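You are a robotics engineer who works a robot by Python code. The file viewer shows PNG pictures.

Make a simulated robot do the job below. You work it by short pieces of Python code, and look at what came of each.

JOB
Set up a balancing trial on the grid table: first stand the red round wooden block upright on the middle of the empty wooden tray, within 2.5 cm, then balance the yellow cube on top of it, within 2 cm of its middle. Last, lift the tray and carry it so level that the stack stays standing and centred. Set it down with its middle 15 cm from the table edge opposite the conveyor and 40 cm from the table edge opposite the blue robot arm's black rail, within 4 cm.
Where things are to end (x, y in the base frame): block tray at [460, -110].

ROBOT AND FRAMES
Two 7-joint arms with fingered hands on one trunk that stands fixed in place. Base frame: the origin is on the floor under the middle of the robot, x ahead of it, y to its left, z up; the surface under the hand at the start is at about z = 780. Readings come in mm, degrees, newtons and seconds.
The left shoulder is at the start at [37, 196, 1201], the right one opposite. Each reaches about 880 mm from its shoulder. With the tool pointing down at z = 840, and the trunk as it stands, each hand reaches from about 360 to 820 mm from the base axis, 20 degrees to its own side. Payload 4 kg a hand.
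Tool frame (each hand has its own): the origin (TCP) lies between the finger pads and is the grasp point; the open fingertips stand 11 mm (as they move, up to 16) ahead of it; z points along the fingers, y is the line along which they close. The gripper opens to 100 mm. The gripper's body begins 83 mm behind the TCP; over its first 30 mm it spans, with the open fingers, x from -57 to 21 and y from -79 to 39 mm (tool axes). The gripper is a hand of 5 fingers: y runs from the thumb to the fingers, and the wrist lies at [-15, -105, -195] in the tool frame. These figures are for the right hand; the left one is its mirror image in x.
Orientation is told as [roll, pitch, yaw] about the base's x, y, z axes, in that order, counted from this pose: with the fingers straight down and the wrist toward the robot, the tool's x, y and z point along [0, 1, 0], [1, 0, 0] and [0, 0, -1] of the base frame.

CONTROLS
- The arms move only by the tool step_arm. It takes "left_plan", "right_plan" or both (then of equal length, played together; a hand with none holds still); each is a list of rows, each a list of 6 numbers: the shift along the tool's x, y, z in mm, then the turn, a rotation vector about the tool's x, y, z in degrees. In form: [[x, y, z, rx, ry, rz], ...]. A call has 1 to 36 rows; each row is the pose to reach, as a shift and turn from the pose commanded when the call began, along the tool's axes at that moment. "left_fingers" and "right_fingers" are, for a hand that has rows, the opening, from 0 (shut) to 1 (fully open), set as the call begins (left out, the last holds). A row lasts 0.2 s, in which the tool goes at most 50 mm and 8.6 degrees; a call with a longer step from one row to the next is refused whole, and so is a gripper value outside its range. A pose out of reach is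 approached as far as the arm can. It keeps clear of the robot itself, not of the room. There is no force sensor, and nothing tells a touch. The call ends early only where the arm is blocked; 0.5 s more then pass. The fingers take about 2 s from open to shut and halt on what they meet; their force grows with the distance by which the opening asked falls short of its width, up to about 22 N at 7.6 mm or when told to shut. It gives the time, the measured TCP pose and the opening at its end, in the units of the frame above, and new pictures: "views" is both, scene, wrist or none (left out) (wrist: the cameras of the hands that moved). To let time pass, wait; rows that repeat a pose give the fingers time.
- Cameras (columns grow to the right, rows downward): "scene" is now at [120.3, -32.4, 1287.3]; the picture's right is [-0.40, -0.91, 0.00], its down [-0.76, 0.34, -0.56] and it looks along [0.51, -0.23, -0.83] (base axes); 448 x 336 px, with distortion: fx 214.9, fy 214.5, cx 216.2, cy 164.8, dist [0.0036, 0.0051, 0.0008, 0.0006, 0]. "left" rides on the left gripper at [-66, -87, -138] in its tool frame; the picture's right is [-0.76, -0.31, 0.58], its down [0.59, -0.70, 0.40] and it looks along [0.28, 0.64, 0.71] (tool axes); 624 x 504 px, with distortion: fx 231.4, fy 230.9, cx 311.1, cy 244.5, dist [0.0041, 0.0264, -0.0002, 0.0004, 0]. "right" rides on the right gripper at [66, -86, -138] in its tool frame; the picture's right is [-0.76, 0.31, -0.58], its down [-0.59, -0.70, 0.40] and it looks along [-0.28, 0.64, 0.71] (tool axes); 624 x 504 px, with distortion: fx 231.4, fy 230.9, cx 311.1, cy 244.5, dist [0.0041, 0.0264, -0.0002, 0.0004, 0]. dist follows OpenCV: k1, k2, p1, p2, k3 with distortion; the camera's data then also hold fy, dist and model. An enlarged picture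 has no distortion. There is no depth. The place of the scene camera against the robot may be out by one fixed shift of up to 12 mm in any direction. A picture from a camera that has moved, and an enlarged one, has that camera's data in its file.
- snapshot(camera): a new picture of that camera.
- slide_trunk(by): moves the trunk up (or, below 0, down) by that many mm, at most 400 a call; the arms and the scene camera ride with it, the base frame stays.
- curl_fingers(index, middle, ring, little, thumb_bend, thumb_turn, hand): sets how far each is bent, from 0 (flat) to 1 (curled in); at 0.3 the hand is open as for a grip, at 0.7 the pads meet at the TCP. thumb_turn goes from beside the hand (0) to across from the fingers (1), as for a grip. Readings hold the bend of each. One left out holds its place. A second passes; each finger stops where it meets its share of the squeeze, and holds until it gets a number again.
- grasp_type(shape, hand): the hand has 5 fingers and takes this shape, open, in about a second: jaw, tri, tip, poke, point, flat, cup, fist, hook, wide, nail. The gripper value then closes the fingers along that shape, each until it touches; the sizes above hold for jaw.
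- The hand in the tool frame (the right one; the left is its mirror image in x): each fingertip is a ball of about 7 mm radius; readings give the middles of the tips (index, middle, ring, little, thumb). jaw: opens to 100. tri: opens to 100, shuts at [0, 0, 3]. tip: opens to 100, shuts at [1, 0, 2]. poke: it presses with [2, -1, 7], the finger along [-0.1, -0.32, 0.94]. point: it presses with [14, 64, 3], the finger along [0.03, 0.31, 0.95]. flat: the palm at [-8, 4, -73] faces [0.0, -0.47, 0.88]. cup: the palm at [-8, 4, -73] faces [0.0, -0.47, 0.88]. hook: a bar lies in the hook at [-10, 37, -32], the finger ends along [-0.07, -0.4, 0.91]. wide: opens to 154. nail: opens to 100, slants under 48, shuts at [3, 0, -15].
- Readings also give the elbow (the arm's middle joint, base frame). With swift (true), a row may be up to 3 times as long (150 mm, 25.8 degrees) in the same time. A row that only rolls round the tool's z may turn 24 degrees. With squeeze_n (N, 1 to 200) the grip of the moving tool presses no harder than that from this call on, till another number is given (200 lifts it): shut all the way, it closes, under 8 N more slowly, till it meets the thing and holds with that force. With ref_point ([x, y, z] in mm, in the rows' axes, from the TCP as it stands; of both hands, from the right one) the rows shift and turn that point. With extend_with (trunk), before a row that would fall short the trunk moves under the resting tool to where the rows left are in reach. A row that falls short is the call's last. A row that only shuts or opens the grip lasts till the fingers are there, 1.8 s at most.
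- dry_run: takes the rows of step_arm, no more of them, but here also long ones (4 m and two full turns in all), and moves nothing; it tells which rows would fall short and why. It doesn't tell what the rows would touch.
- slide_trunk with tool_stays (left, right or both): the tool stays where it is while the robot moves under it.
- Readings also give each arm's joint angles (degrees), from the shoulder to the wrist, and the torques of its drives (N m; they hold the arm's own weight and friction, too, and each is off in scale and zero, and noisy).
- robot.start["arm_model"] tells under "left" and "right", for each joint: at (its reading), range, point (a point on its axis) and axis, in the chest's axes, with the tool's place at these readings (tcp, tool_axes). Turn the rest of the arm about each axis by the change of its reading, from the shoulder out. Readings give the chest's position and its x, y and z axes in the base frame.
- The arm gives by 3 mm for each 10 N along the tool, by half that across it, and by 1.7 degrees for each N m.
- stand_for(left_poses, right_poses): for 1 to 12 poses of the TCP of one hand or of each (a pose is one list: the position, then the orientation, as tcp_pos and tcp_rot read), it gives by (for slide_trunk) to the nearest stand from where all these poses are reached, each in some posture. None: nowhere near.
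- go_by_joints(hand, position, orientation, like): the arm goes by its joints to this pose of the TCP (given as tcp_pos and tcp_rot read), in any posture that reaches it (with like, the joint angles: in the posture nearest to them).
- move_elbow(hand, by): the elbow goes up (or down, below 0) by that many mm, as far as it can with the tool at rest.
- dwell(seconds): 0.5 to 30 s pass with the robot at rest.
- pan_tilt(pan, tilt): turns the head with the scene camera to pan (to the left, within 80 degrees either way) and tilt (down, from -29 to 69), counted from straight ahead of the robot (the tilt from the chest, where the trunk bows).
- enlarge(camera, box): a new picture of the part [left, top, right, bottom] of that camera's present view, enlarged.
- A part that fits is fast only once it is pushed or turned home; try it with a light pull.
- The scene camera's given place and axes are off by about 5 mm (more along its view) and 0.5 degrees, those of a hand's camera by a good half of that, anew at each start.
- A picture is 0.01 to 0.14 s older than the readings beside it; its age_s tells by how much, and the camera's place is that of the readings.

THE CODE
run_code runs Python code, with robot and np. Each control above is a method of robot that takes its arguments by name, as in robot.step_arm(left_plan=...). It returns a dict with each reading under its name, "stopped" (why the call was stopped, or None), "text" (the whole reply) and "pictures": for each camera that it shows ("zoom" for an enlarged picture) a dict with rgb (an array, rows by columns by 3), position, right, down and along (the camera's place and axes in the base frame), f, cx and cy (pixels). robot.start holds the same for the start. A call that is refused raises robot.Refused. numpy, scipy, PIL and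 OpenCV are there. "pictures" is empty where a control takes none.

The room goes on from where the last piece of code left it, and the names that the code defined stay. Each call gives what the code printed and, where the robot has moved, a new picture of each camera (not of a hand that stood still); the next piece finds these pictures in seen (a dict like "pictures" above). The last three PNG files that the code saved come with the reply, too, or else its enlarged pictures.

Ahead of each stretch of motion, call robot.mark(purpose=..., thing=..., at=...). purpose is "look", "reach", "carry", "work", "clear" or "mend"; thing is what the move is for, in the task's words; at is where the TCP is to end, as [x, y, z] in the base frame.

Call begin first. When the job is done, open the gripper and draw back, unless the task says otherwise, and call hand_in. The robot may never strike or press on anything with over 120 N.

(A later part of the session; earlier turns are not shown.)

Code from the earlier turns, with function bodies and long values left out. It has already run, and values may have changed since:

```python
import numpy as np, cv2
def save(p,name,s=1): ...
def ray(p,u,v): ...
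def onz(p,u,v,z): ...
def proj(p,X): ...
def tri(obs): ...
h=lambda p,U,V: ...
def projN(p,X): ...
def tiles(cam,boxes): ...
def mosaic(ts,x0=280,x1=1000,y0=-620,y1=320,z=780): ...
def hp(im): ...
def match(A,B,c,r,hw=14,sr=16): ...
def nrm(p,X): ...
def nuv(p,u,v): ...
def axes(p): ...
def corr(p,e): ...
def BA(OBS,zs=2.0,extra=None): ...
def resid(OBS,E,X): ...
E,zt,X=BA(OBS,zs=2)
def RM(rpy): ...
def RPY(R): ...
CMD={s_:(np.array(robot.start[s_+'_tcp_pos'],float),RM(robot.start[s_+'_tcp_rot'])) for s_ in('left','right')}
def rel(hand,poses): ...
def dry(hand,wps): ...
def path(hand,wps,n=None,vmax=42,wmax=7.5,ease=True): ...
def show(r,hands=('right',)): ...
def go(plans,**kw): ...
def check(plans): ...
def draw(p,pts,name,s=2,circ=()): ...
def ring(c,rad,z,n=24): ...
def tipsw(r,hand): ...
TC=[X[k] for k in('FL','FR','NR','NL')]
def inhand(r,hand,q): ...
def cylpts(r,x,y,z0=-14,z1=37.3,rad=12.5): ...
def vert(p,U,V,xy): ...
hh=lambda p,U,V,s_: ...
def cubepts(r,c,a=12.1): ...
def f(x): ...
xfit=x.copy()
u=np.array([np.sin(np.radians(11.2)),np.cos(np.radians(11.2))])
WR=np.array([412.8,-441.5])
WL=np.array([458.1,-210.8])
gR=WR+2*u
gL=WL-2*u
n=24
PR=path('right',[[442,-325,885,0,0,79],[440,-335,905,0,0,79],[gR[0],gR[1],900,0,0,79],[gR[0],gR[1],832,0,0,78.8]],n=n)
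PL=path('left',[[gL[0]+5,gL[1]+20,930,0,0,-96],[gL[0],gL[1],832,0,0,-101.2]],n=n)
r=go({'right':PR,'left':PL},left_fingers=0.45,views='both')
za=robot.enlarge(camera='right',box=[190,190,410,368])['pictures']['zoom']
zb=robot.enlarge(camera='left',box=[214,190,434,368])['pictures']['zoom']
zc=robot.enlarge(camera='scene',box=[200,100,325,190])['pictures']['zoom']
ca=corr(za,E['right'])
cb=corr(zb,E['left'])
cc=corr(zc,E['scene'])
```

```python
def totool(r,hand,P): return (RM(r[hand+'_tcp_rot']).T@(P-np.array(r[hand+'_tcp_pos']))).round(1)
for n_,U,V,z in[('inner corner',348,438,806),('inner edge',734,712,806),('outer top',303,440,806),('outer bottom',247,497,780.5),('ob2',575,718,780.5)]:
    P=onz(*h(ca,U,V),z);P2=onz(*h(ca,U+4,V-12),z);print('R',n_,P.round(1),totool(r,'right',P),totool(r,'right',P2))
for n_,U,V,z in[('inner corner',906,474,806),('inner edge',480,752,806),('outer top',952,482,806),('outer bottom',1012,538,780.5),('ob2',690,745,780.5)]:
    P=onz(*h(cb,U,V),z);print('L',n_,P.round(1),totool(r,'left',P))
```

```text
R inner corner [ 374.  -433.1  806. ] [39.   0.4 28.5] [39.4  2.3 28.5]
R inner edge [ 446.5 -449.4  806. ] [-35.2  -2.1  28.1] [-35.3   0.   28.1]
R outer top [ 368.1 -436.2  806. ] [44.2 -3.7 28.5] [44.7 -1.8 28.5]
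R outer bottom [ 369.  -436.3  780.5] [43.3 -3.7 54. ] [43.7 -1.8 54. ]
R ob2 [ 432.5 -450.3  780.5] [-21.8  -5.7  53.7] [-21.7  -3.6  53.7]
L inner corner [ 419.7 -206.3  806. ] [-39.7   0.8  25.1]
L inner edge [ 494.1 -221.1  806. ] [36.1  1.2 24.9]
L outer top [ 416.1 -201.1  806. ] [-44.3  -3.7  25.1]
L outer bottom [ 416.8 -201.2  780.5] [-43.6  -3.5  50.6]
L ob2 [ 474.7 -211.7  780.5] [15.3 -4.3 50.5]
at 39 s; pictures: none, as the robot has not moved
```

```python
PR=path('right',[[413.5,-440,799,0,0,78.8]],n=5);PL=path('left',[[458.5,-212.8,800.5,0,0,-101.2]],n=5)
r=go({'right':PR,'left':PL})
r=go({'right':[CMD['right']],'left':[CMD['left']]},left_fingers=0.0,right_fingers=0.0,squeeze_n=16,views='both')
def look3(r):
    za=robot.enlarge(camera='right',box=[190,170,410,348])['pictures']['zoom']
    zb=robot.enlarge(camera='left',box=[214,170,434,348])['pictures']['zoom']
    return corr(za,E['right']),corr(zb,E['left'])
ca,cb=look3(r);cc=corr(robot.enlarge(camera='scene',box=[200,100,325,190])['pictures']['zoom'],E['scene'])
draw(ca,TC,'a.png',1.5);draw(cb,TC,'b.png',1.5);draw(cc,TC,'c.png',2)
```

```text
t 40.4 stopped None chest [18.4, -0.8, 1201.6]
right [413.1, -441.1, 800.2] [0.3, -0.2, 79.3] w 50.0 cmd [ 413.5 -440.   799. ] [ 0.   0.  78.8]
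  tips [[9.2, 32.2, 4.2], [-8.1, 32.0, 4.4], [-24.6, -17.3, -40.5], [-32.8, -16.0, -49.2], [-0.3, -33.1, 3.3]] 
  q [21.5, 69.6, -30.3, 78.2, 111.3, -73.0, -90.9] elbow [104.2, -513.0, 1081.2]
left [460.0, -212.6, 798.1] [-0.1, 0.4, -101.0] w 44.3 cmd [ 458.5 -212.8  800.5] [   0.     0.  -101.2]
  tips [[-8.7, 28.9, 3.9], [9.0, 30.3, 4.0], [24.4, -17.2, -40.6], [34.5, -15.0, -49.7], [-0.5, -31.6, 2.8]] 
  q [59.6, -1.8, -74.4, 65.1, 77.9, -61.4, -45.2] elbow [323.8, 158.4, 1017.3]
t 42.8 stopped None chest [18.4, -0.8, 1201.6]
right [412.9, -441.6, 800.1] [0.3, -0.1, 79.1] w 6.2 cmd [ 413.5 -440.   799. ] [ 0.   0.  78.8]
  tips [[7.6, 6.7, 2.4], [-9.8, 5.4, 2.8], [-22.8, -17.4, -43.0], [-33.0, -17.0, -51.3], [-0.3, -9.5, 2.5]] 
  q [21.5, 69.6, -30.3, 78.2, 111.3, -73.0, -91.0] elbow [104.2, -513.0, 1081.2]
left [460.2, -212.3, 797.3] [0.0, 0.4, -101.0] w 4.9 cmd [ 458.5 -212.8  800.5] [   0.     0.  -101.2]
  tips [[-7.8, 7.8, 1.9], [8.6, 7.1, 4.2], [24.3, -16.2, -42.9], [32.9, -15.1, -50.8], [-0.5, -7.9, 2.5]] 
  q [59.6, -1.7, -74.4, 65.1, 77.8, -61.4, -45.2] elbow [324.5, 161.6, 1017.8]
at 43 s; pictures: scene, right, left, a.png, b.png, c.png
```

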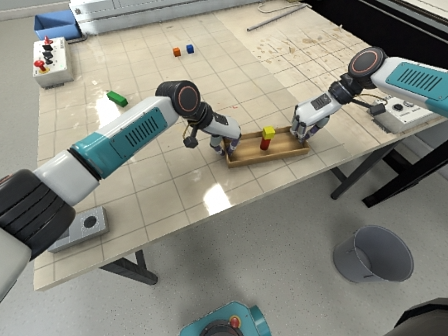

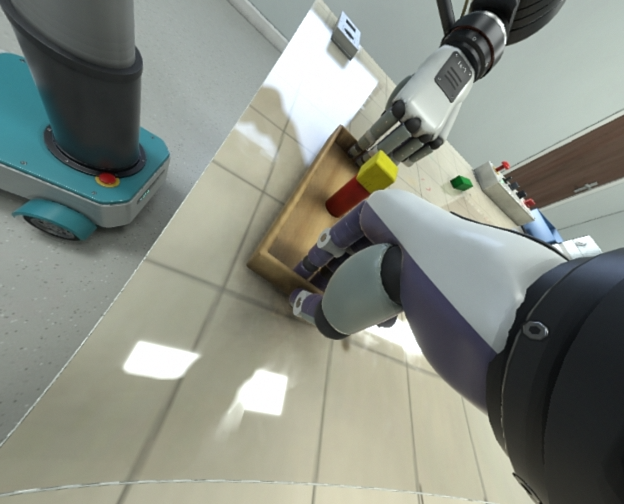

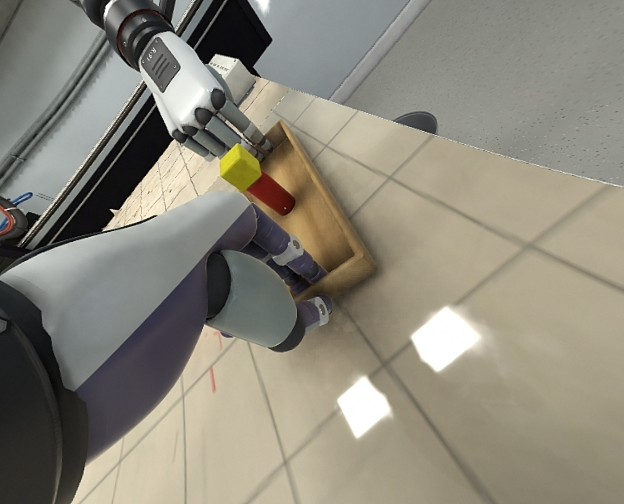

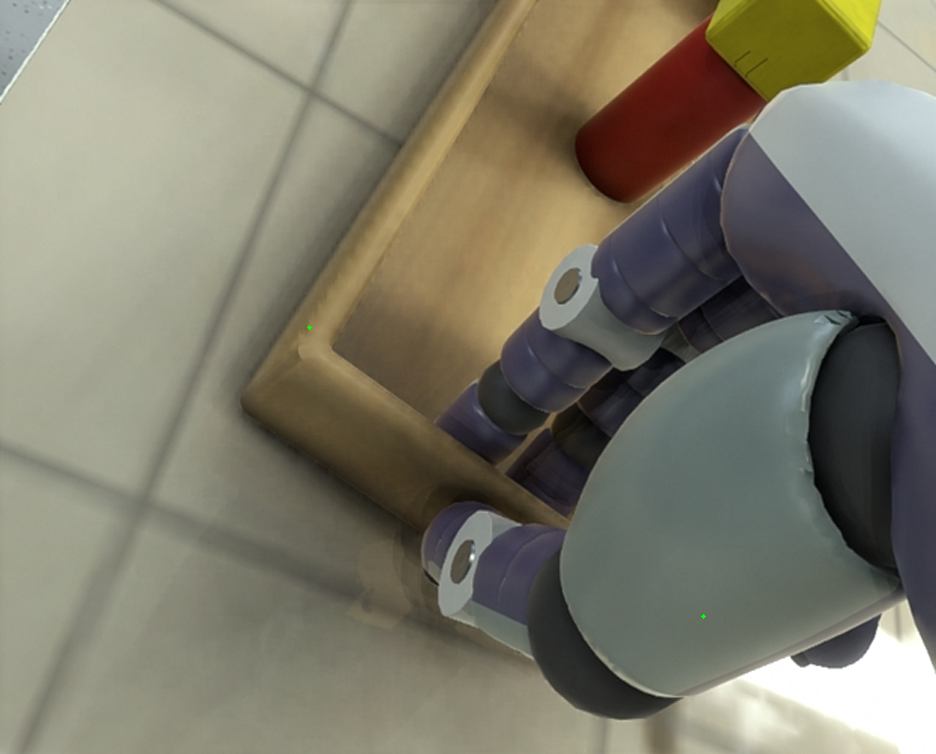

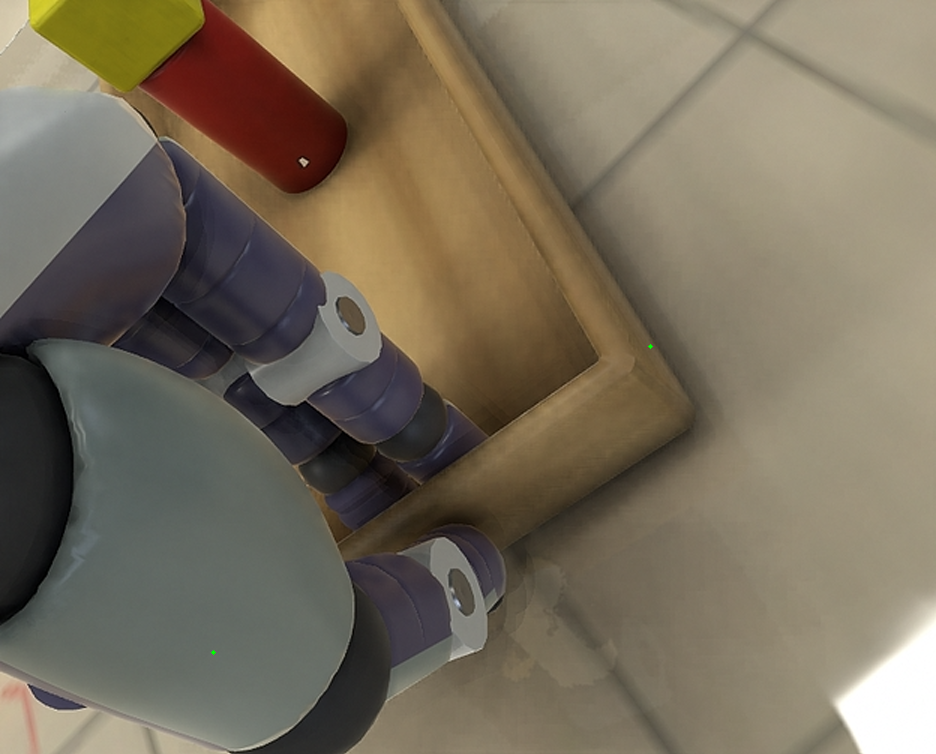

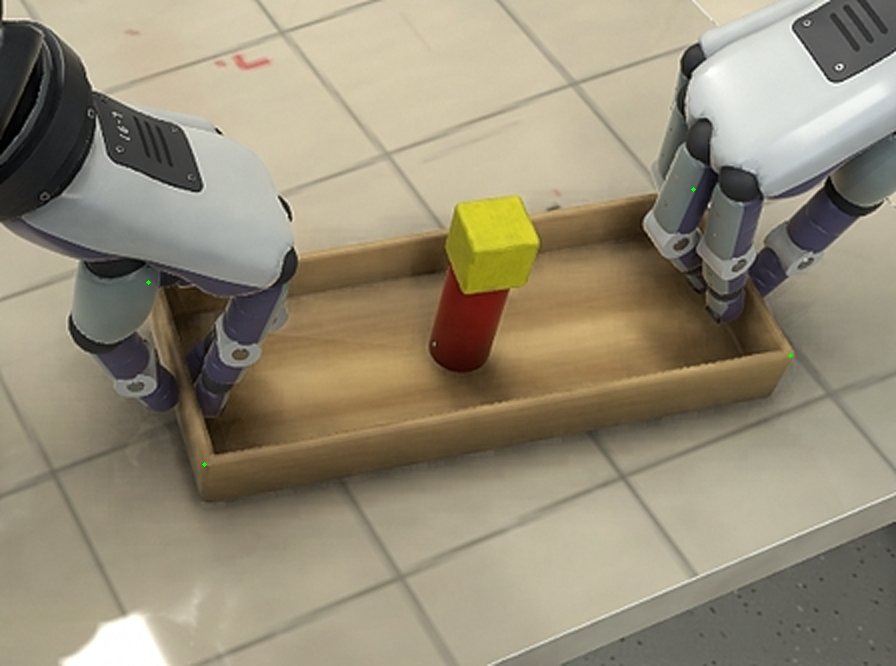

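```python
def both(D):
    return {s_:[(CMD[s_][0]+d,CMD[s_][1]) for d in D] for s_ in('right','left')}
mj=lambda t:(lambda t:10*t**3-15*t**4+6*t**5)(np.clip(t,0,1))
shift=np.array([23.2,217,0])
check(both([np.array([0,0,60.])]+[shift*t+[0,0,60] for t in np.linspace(.1,1,10)]+[shift]))
robot.mark(purpose='carry',thing='wooden tray',at=[float(a) for a in CMD['right'][0]+shift])
G0={s_:CMD[s_][0].copy() for s_ in CMD};rgrip=r
r=go(both([np.array([0,0,60*mj(i/12)]) for i in range(1,13)]),views='both')
ca,cb=look3(r);cc=corr(robot.enlarge(camera='scene',box=[200,85,335,186])['pictures']['zoom'],E['scene'])
T2=[t+[0.9,-1,60] for t in TC]
draw(ca,T2,'a.png',1.5);draw(cb,T2,'b.png',1.5);draw(cc,T2,'c.png',2)
```

```text
every row is in reach
left fingertips at the last pose, as now bent (base frame): [[474.0, -2.0, 798.0], [491.0, -4.0, 796.0], [510.0, 16.0, 843.0], [518.0, 14.0, 851.0], [485.0, 12.0, 797.0]]
right fingertips at the last pose, as now bent (base frame): [[430.0, -215.0, 798.0], [446.0, -219.0, 797.0], [455.0, -244.0, 843.0], [466.0, -245.0, 851.0], [434.0, -232.0, 797.0]]
t 45.5 stopped None chest [17.8, -1.3, 1204.2]
right [412.2, -441.6, 860.0] [0.2, -0.1, 78.6] w 1.2 cmd [ 413.5 -440.   859. ] [ 0.   0.  78.8]
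  tips [[8.1, 5.6, 2.2], [-7.9, 6.5, 2.8], [-23.0, -19.4, -55.2], [-31.6, -16.7, -62.6], [-0.3, -9.5, 2.5]] 
  q [21.8, 75.2, -27.4, 84.2, 114.3, -75.1, -85.7] elbow [94.0, -526.5, 1116.7]
left [459.8, -213.4, 858.1] [-0.1, 0.2, -100.9] w 0.5 cmd [ 458.5 -212.8  860.5] [   0.     0.  -101.2]
  tips [[-8.1, 7.1, 2.6], [8.6, 7.1, 4.2], [23.1, -20.0, -54.6], [31.1, -17.3, -62.9], [-0.5, -7.9, 2.5]] 
  q [64.4, -0.2, -73.3, 71.6, 79.4, -65.4, -38.9] elbow [343.3, 161.7, 1043.5]
at 46 s; pictures: scene, right, left, a.png, b.png, c.png
```

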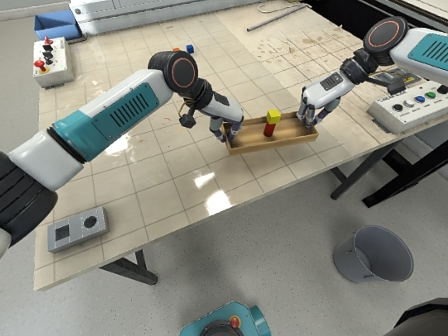

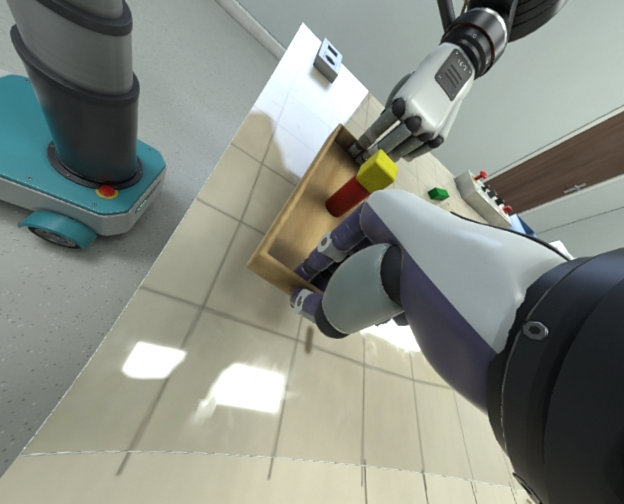

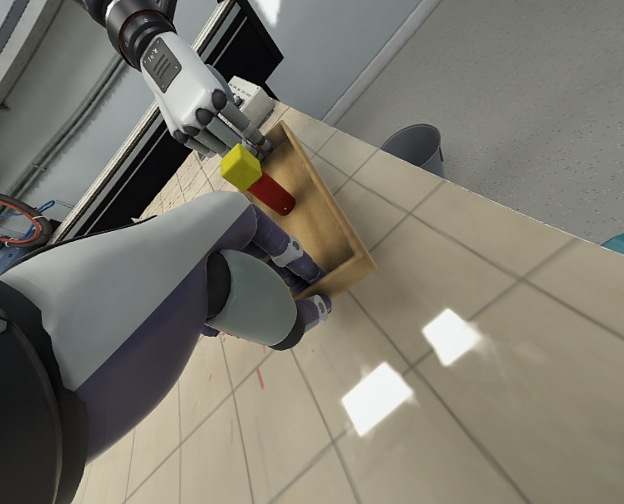

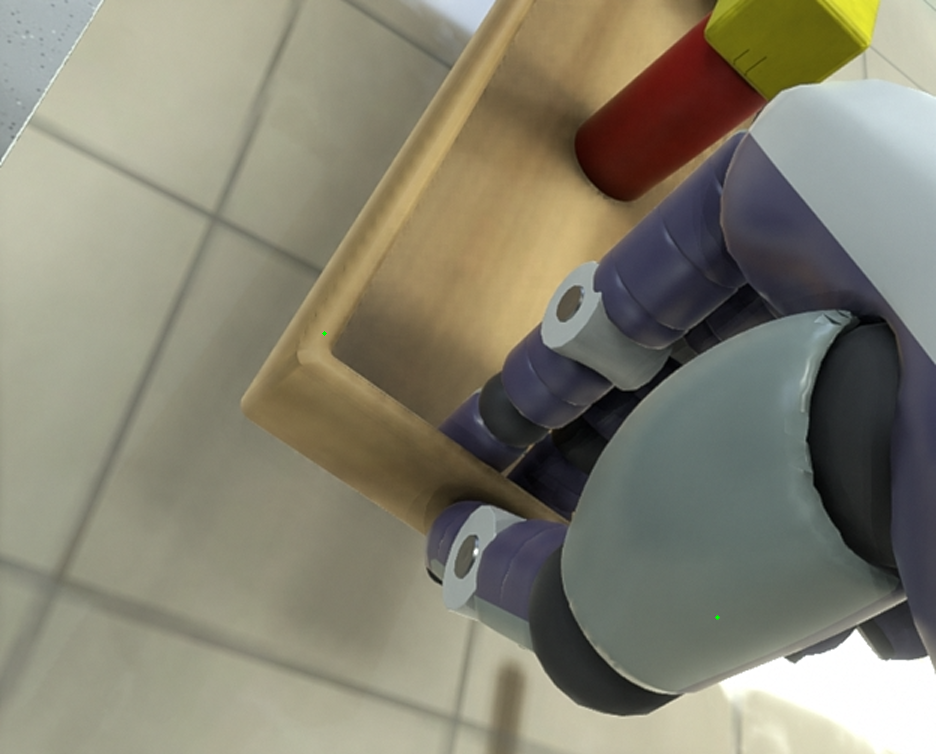

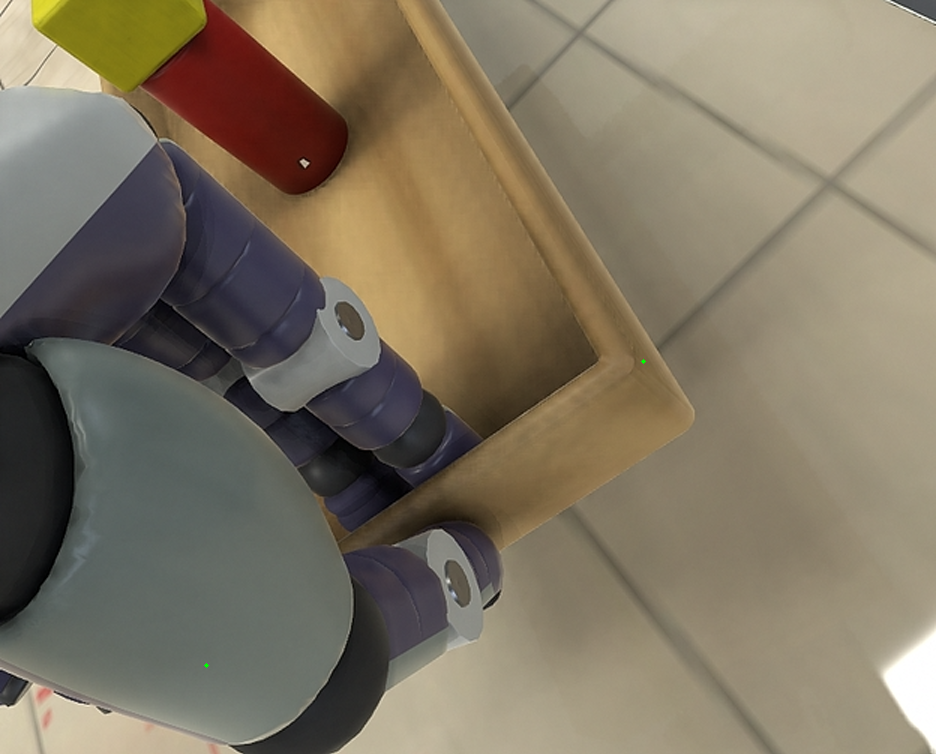

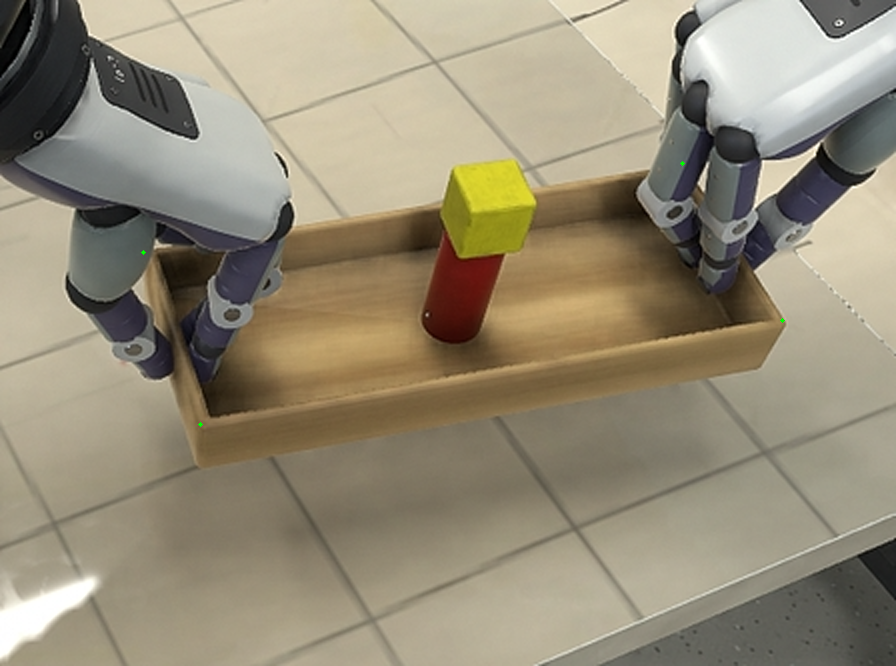

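```python
D=[shift*mj(i/22)+np.array([0,0,-60.5*mj((i-15)/16)]) for i in range(1,32)]
r=go(both(D),views='both')
ca,cb=look3(r);cc=corr(robot.enlarge(camera='scene',box=[120,105,255,206])['pictures']['zoom'],E['scene'])
T2=[t+[0.9,-1,0]+shift for t in TC]
draw(ca,T2,'a.png',1.5);draw(cb,T2,'b.png',1.5);draw(cc,T2,'c.png',2)
```

```text
t 52.2 stopped None chest [17.7, -0.1, 1201.4]
right [436.1, -224.5, 801.4] [0.1, -0.1, 78.6] w 1.0 cmd [ 436.7 -223.   798.5] [ 0.   0.  78.8]
  tips [[8.4, 7.3, 2.2], [-10.4, 6.3, 3.2], [-23.0, -19.4, -55.2], [-31.6, -16.7, -62.6], [1.1, -8.7, 2.9]] 
  q [28.6, 56.6, -39.4, 102.2, 88.5, -64.1, -55.1] elbow [146.0, -472.8, 1025.2]
left [483.8, 3.9, 798.1] [0.0, 0.3, -101.4] w 0.0 cmd [481.7   4.2 800. ] [   0.     0.  -101.2]
  tips [[-9.5, 6.5, 3.2], [8.0, 7.0, 2.3], [23.1, -20.0, -54.6], [31.1, -17.3, -62.9], [-0.5, -6.5, 3.1]] 
  q [56.3, 27.9, -68.4, 84.2, 88.1, -66.7, -57.7] elbow [296.7, 331.9, 1020.1]
at 52 s; pictures: scene, right, left, a.png, b.png, c.png
```

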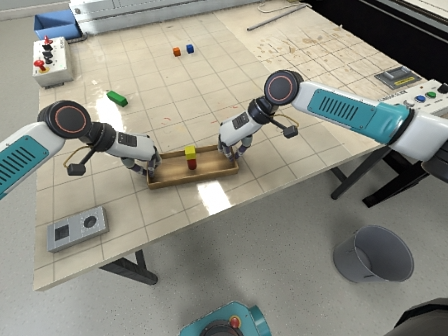

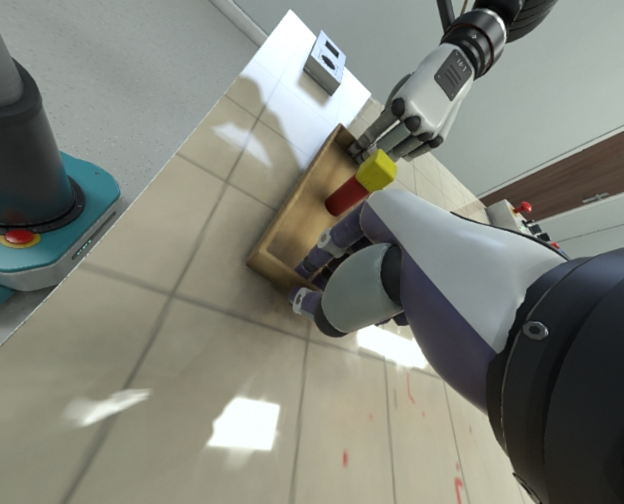

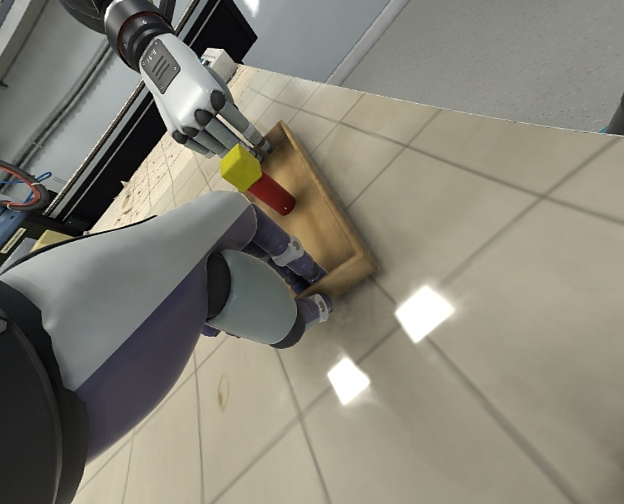

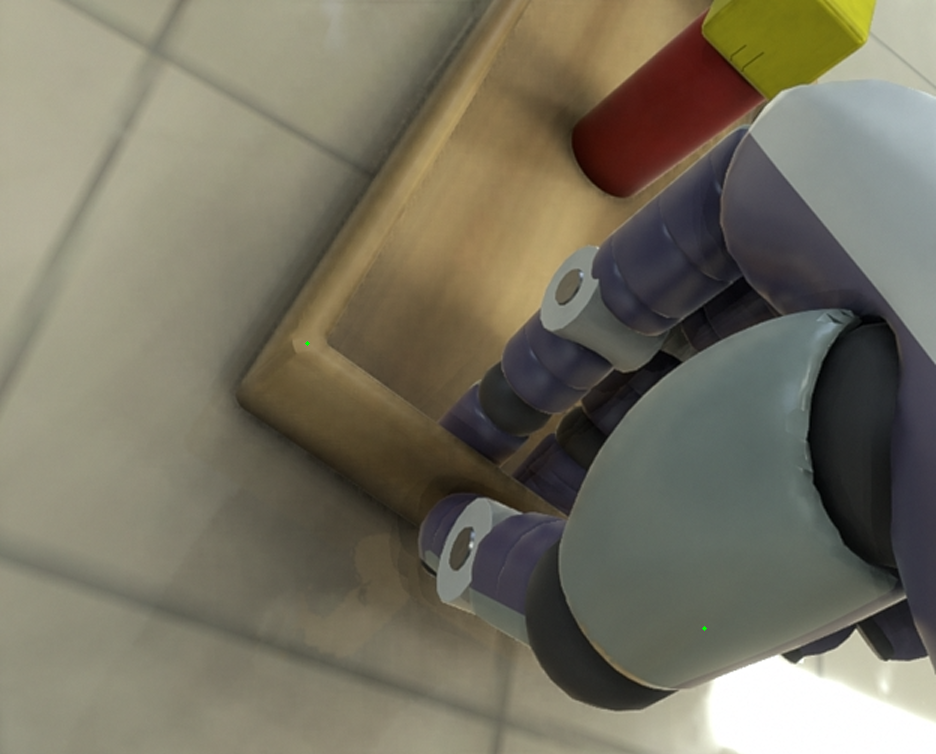

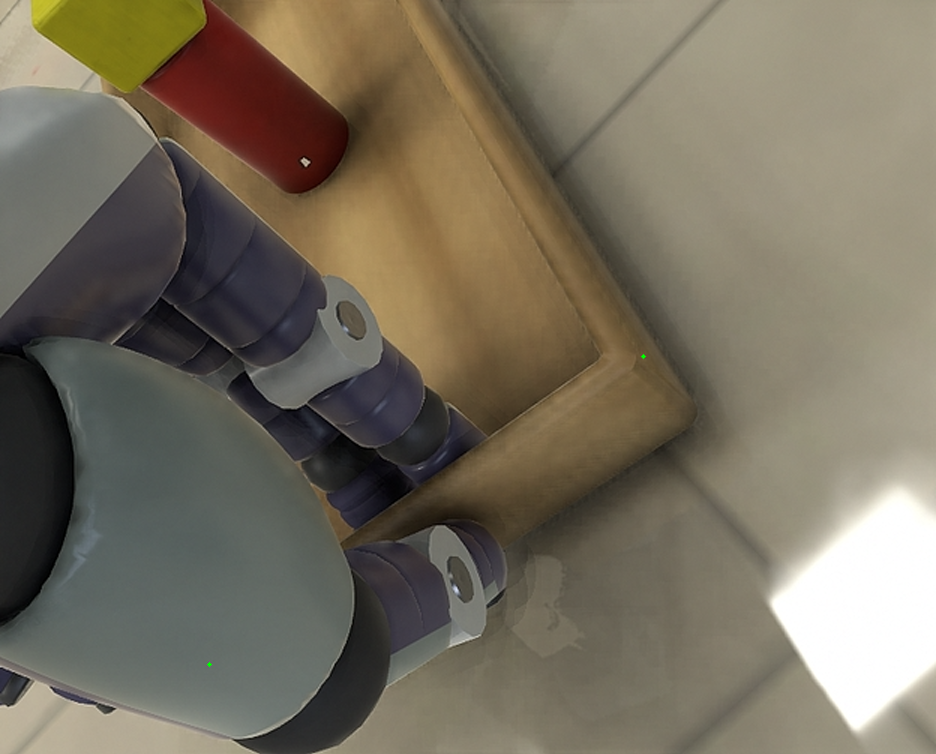

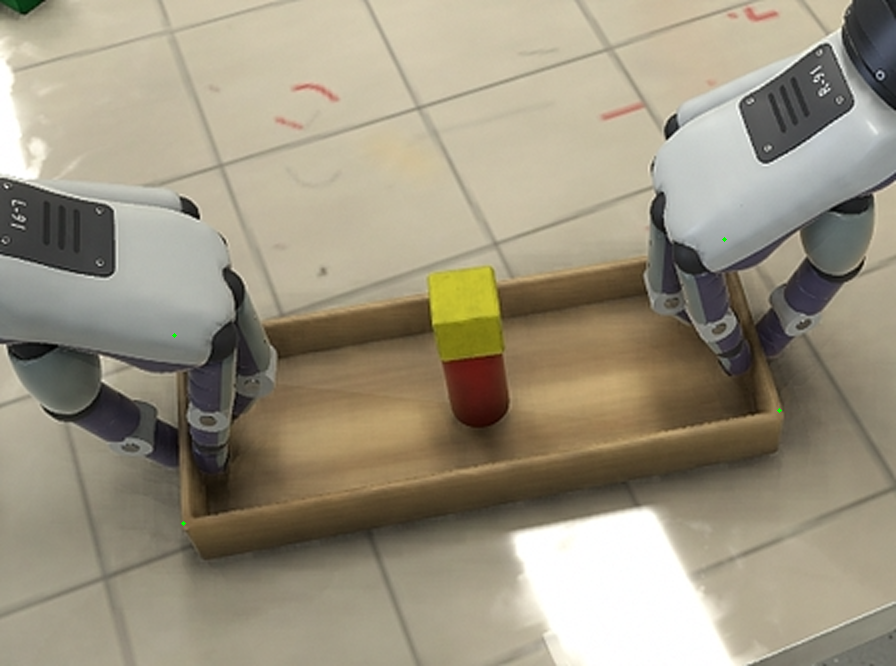

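```python
r=go(both([np.array([0,0,-1.5])]))
robot.mark(purpose='clear',thing='wooden tray',at=[425,-280,950])
r=go({'right':[CMD['right']],'left':[CMD['left']]},left_fingers=0.4,right_fingers=0.4)
pr,pl=CMD['right'][0],CMD['left'][0]
PR=path('right',[[pr[0],pr[1],880,0,0,78.8],[pr[0]-11,pr[1]-56,950,0,0,78.8]],n=9)
PL=path('left',[[pl[0],pl[1],880,0,0,-101.2],[pl[0]+11,pl[1]+56,950,0,0,-101.2]],n=9)
check({'right':PR,'left':PL})
r=go({'right':PR,'left':PL},left_fingers=1.0,right_fingers=1.0,views='both')
cc=corr(robot.enlarge(camera='scene',box=[135,120,250,206])['pictures']['zoom'],E['scene'])
goal=(460,-110)
pts=T2+ring(goal,12.4,784.6)
draw(cc,pts,'c.png',2.5)
for s_ in('right','left'):
    p=corr(r['pictures'][s_],E[s_]);uu,vv=proj(p,[460,-110,815])
    q=corr(robot.enlarge(camera=s_,box=[int(uu-80),int(vv-65),int(uu+80),int(vv+65)])['pictures']['zoom'],E[s_]);draw(q,pts+ring(goal,12.4,834.5),s_+'.png',1.5)
```

```text
t 52.6 stopped None chest [17.5, 0.1, 1201.5]
right [436.0, -224.2, 801.2] [0.1, -0.1, 78.6] w 0.3 cmd [ 436.7 -223.   797. ] [ 0.   0.  78.8]
  tips [[8.8, 6.4, 1.6], [-10.4, 6.3, 3.2], [-23.0, -19.4, -55.2], [-31.6, -16.7, -62.6], [1.1, -8.7, 2.9]] 
  q [28.6, 56.5, -39.4, 102.1, 88.5, -64.0, -55.1] elbow [145.4, -472.4, 1024.7]
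left [483.4, 5.8, 798.2] [0.0, 0.3, -101.4] w 0.0 cmd [481.7   4.2 798.5] [   0.     0.  -101.2]
  tips [[-9.5, 6.5, 3.2], [8.0, 7.0, 2.3], [23.1, -20.0, -54.6], [31.1, -17.3, -62.9], [-0.5, -6.5, 3.1]] 
  q [56.2, 27.8, -68.4, 84.0, 88.1, -66.7, -57.8] elbow [298.2, 333.6, 1017.2]
t 54.7 stopped None chest [17.7, -0.1, 1201.4]
right [435.0, -224.5, 798.5] [0.2, -0.1, 78.6] w 38.0 cmd [ 436.7 -223.   797. ] [ 0.   0.  78.8]
  tips [[8.4, 27.2, 4.0], [-9.5, 26.4, 3.4], [-23.9, -16.2, -40.8], [-32.5, -15.6, -49.2], [-1.0, -28.7, 3.3]] 
  q [28.5, 56.4, -39.5, 101.8, 88.4, -63.9, -55.3] elbow [145.9, -470.0, 1020.3]
left [482.8, 4.0, 797.5] [0.0, 0.3, -101.4] w 39.4 cmd [481.7   4.2 798.5] [   0.     0.  -101.2]
  tips [[-9.3, 26.7, 4.2], [7.6, 27.7, 3.8], [24.5, -16.3, -40.6], [32.8, -16.0, -48.8], [0.3, -27.7, 3.0]] 
  q [56.1, 27.8, -68.4, 84.1, 88.1, -66.6, -57.8] elbow [297.9, 331.7, 1016.9]
every row is in reach
left fingertips at the last pose, as now bent (base frame): [[480.0, 36.0, 946.0], [496.0, 31.0, 946.0], [520.0, 71.0, 991.0], [529.0, 69.0, 999.0], [499.0, 88.0, 947.0]]
right fingertips at the last pose, as now bent (base frame): [[423.0, -251.0, 947.0], [440.0, -255.0, 947.0], [446.0, -301.0, 991.0], [455.0, -301.0, 1000.0], [420.0, -307.0, 948.0]]
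t 56.9 stopped None chest [17.6, -1.2, 1202.3]
right [425.7, -279.3, 952.8] [0.1, -0.1, 78.6] w 99.7 cmd [ 425.7 -279.   950. ] [ 0.   0.  78.8]
  tips [[7.6, 55.8, 0.2], [-7.6, 56.7, 3.3], [-23.9, -16.2, -40.8], [-32.5, -15.6, -49.2], [-0.8, -58.1, 3.4]] 
  q [35.9, 69.8, -30.2, 109.8, 103.6, -75.1, -50.8] elbow [130.4, -515.1, 1101.4]
left [494.8, 58.9, 949.2] [0.0, 0.3, -101.4] w 99.8 cmd [492.7  60.2 950. ] [   0.     0.  -101.2]
  tips [[-8.7, 55.2, 0.4], [7.3, 57.5, 4.2], [24.5, -16.3, -40.6], [32.8, -16.0, -48.8], [0.9, -58.1, 3.2]] 
  q [67.0, 36.3, -61.3, 93.6, 97.9, -79.3, -51.2] elbow [306.1, 376.7, 1085.4]
at 57 s; pictures: scene, right, left, c.png, right.png, left.png
```

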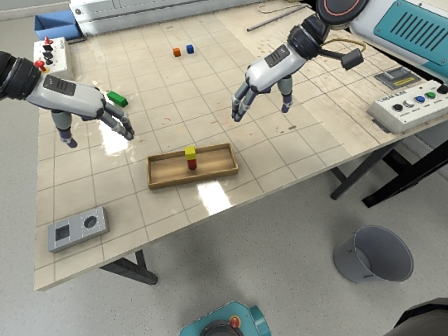

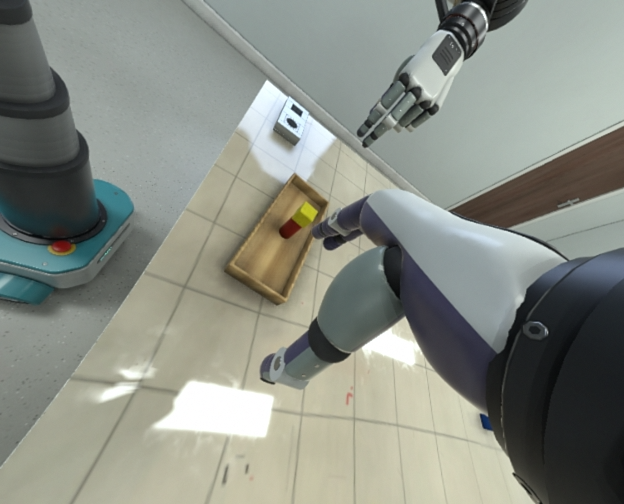

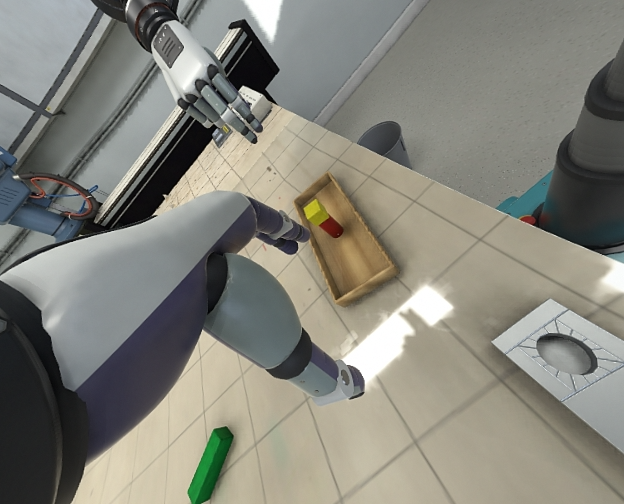

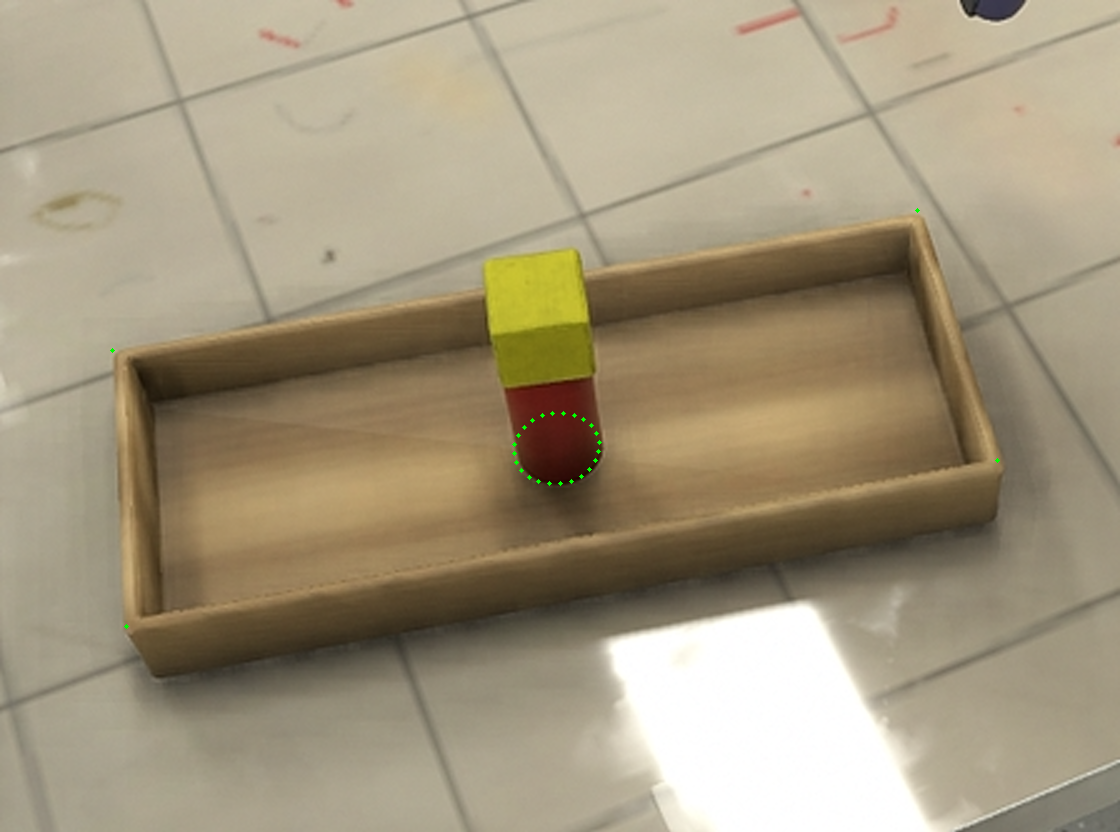

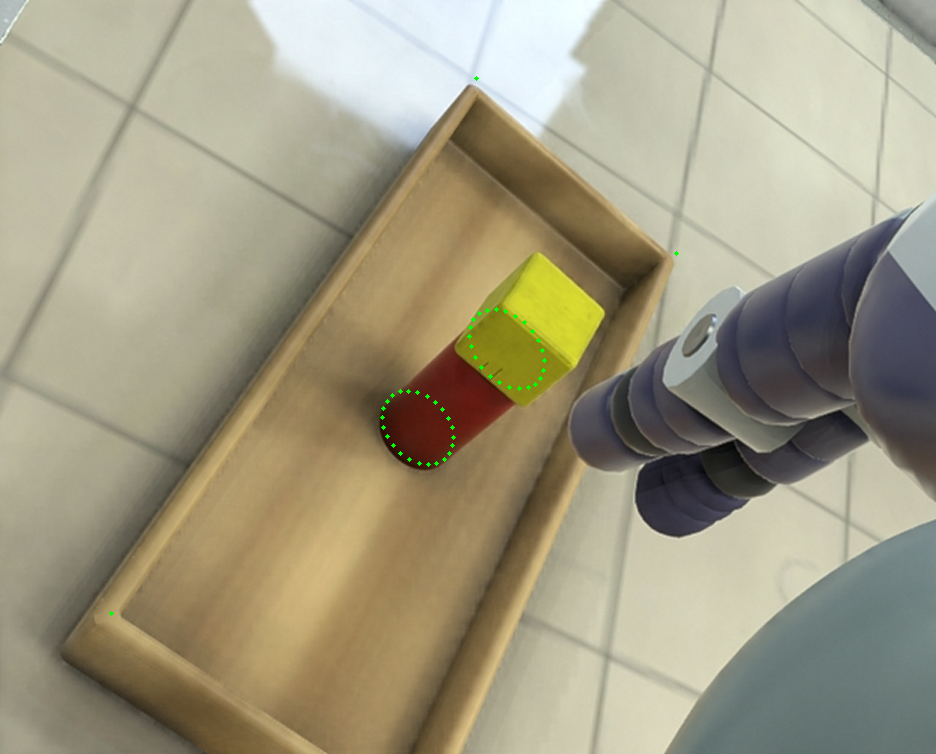

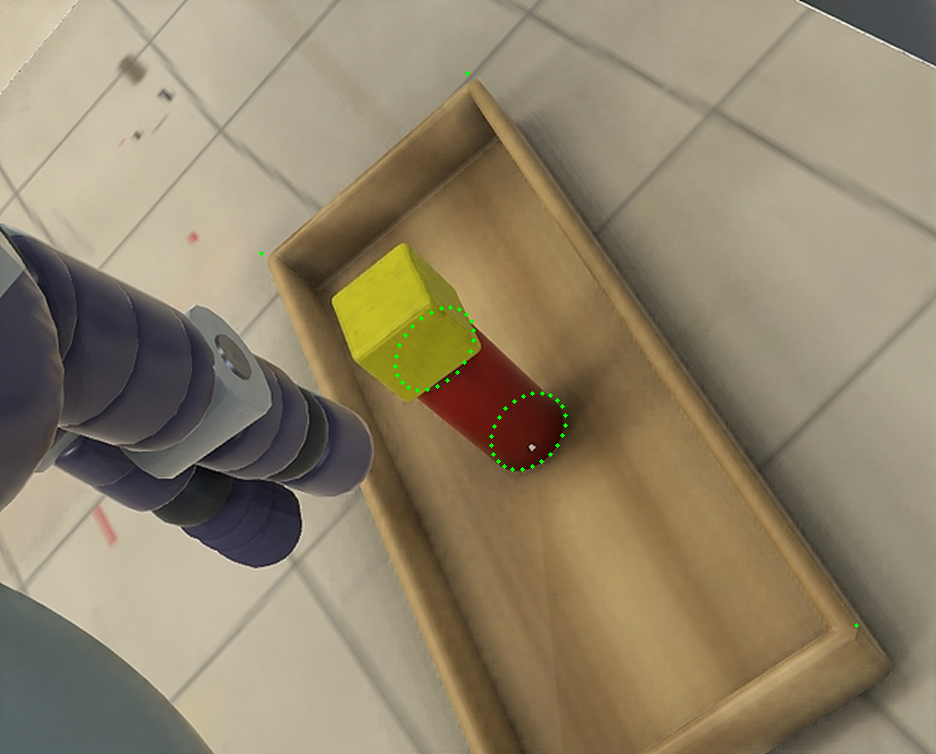

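Request:
hand_in()

```text
Handed in.
```

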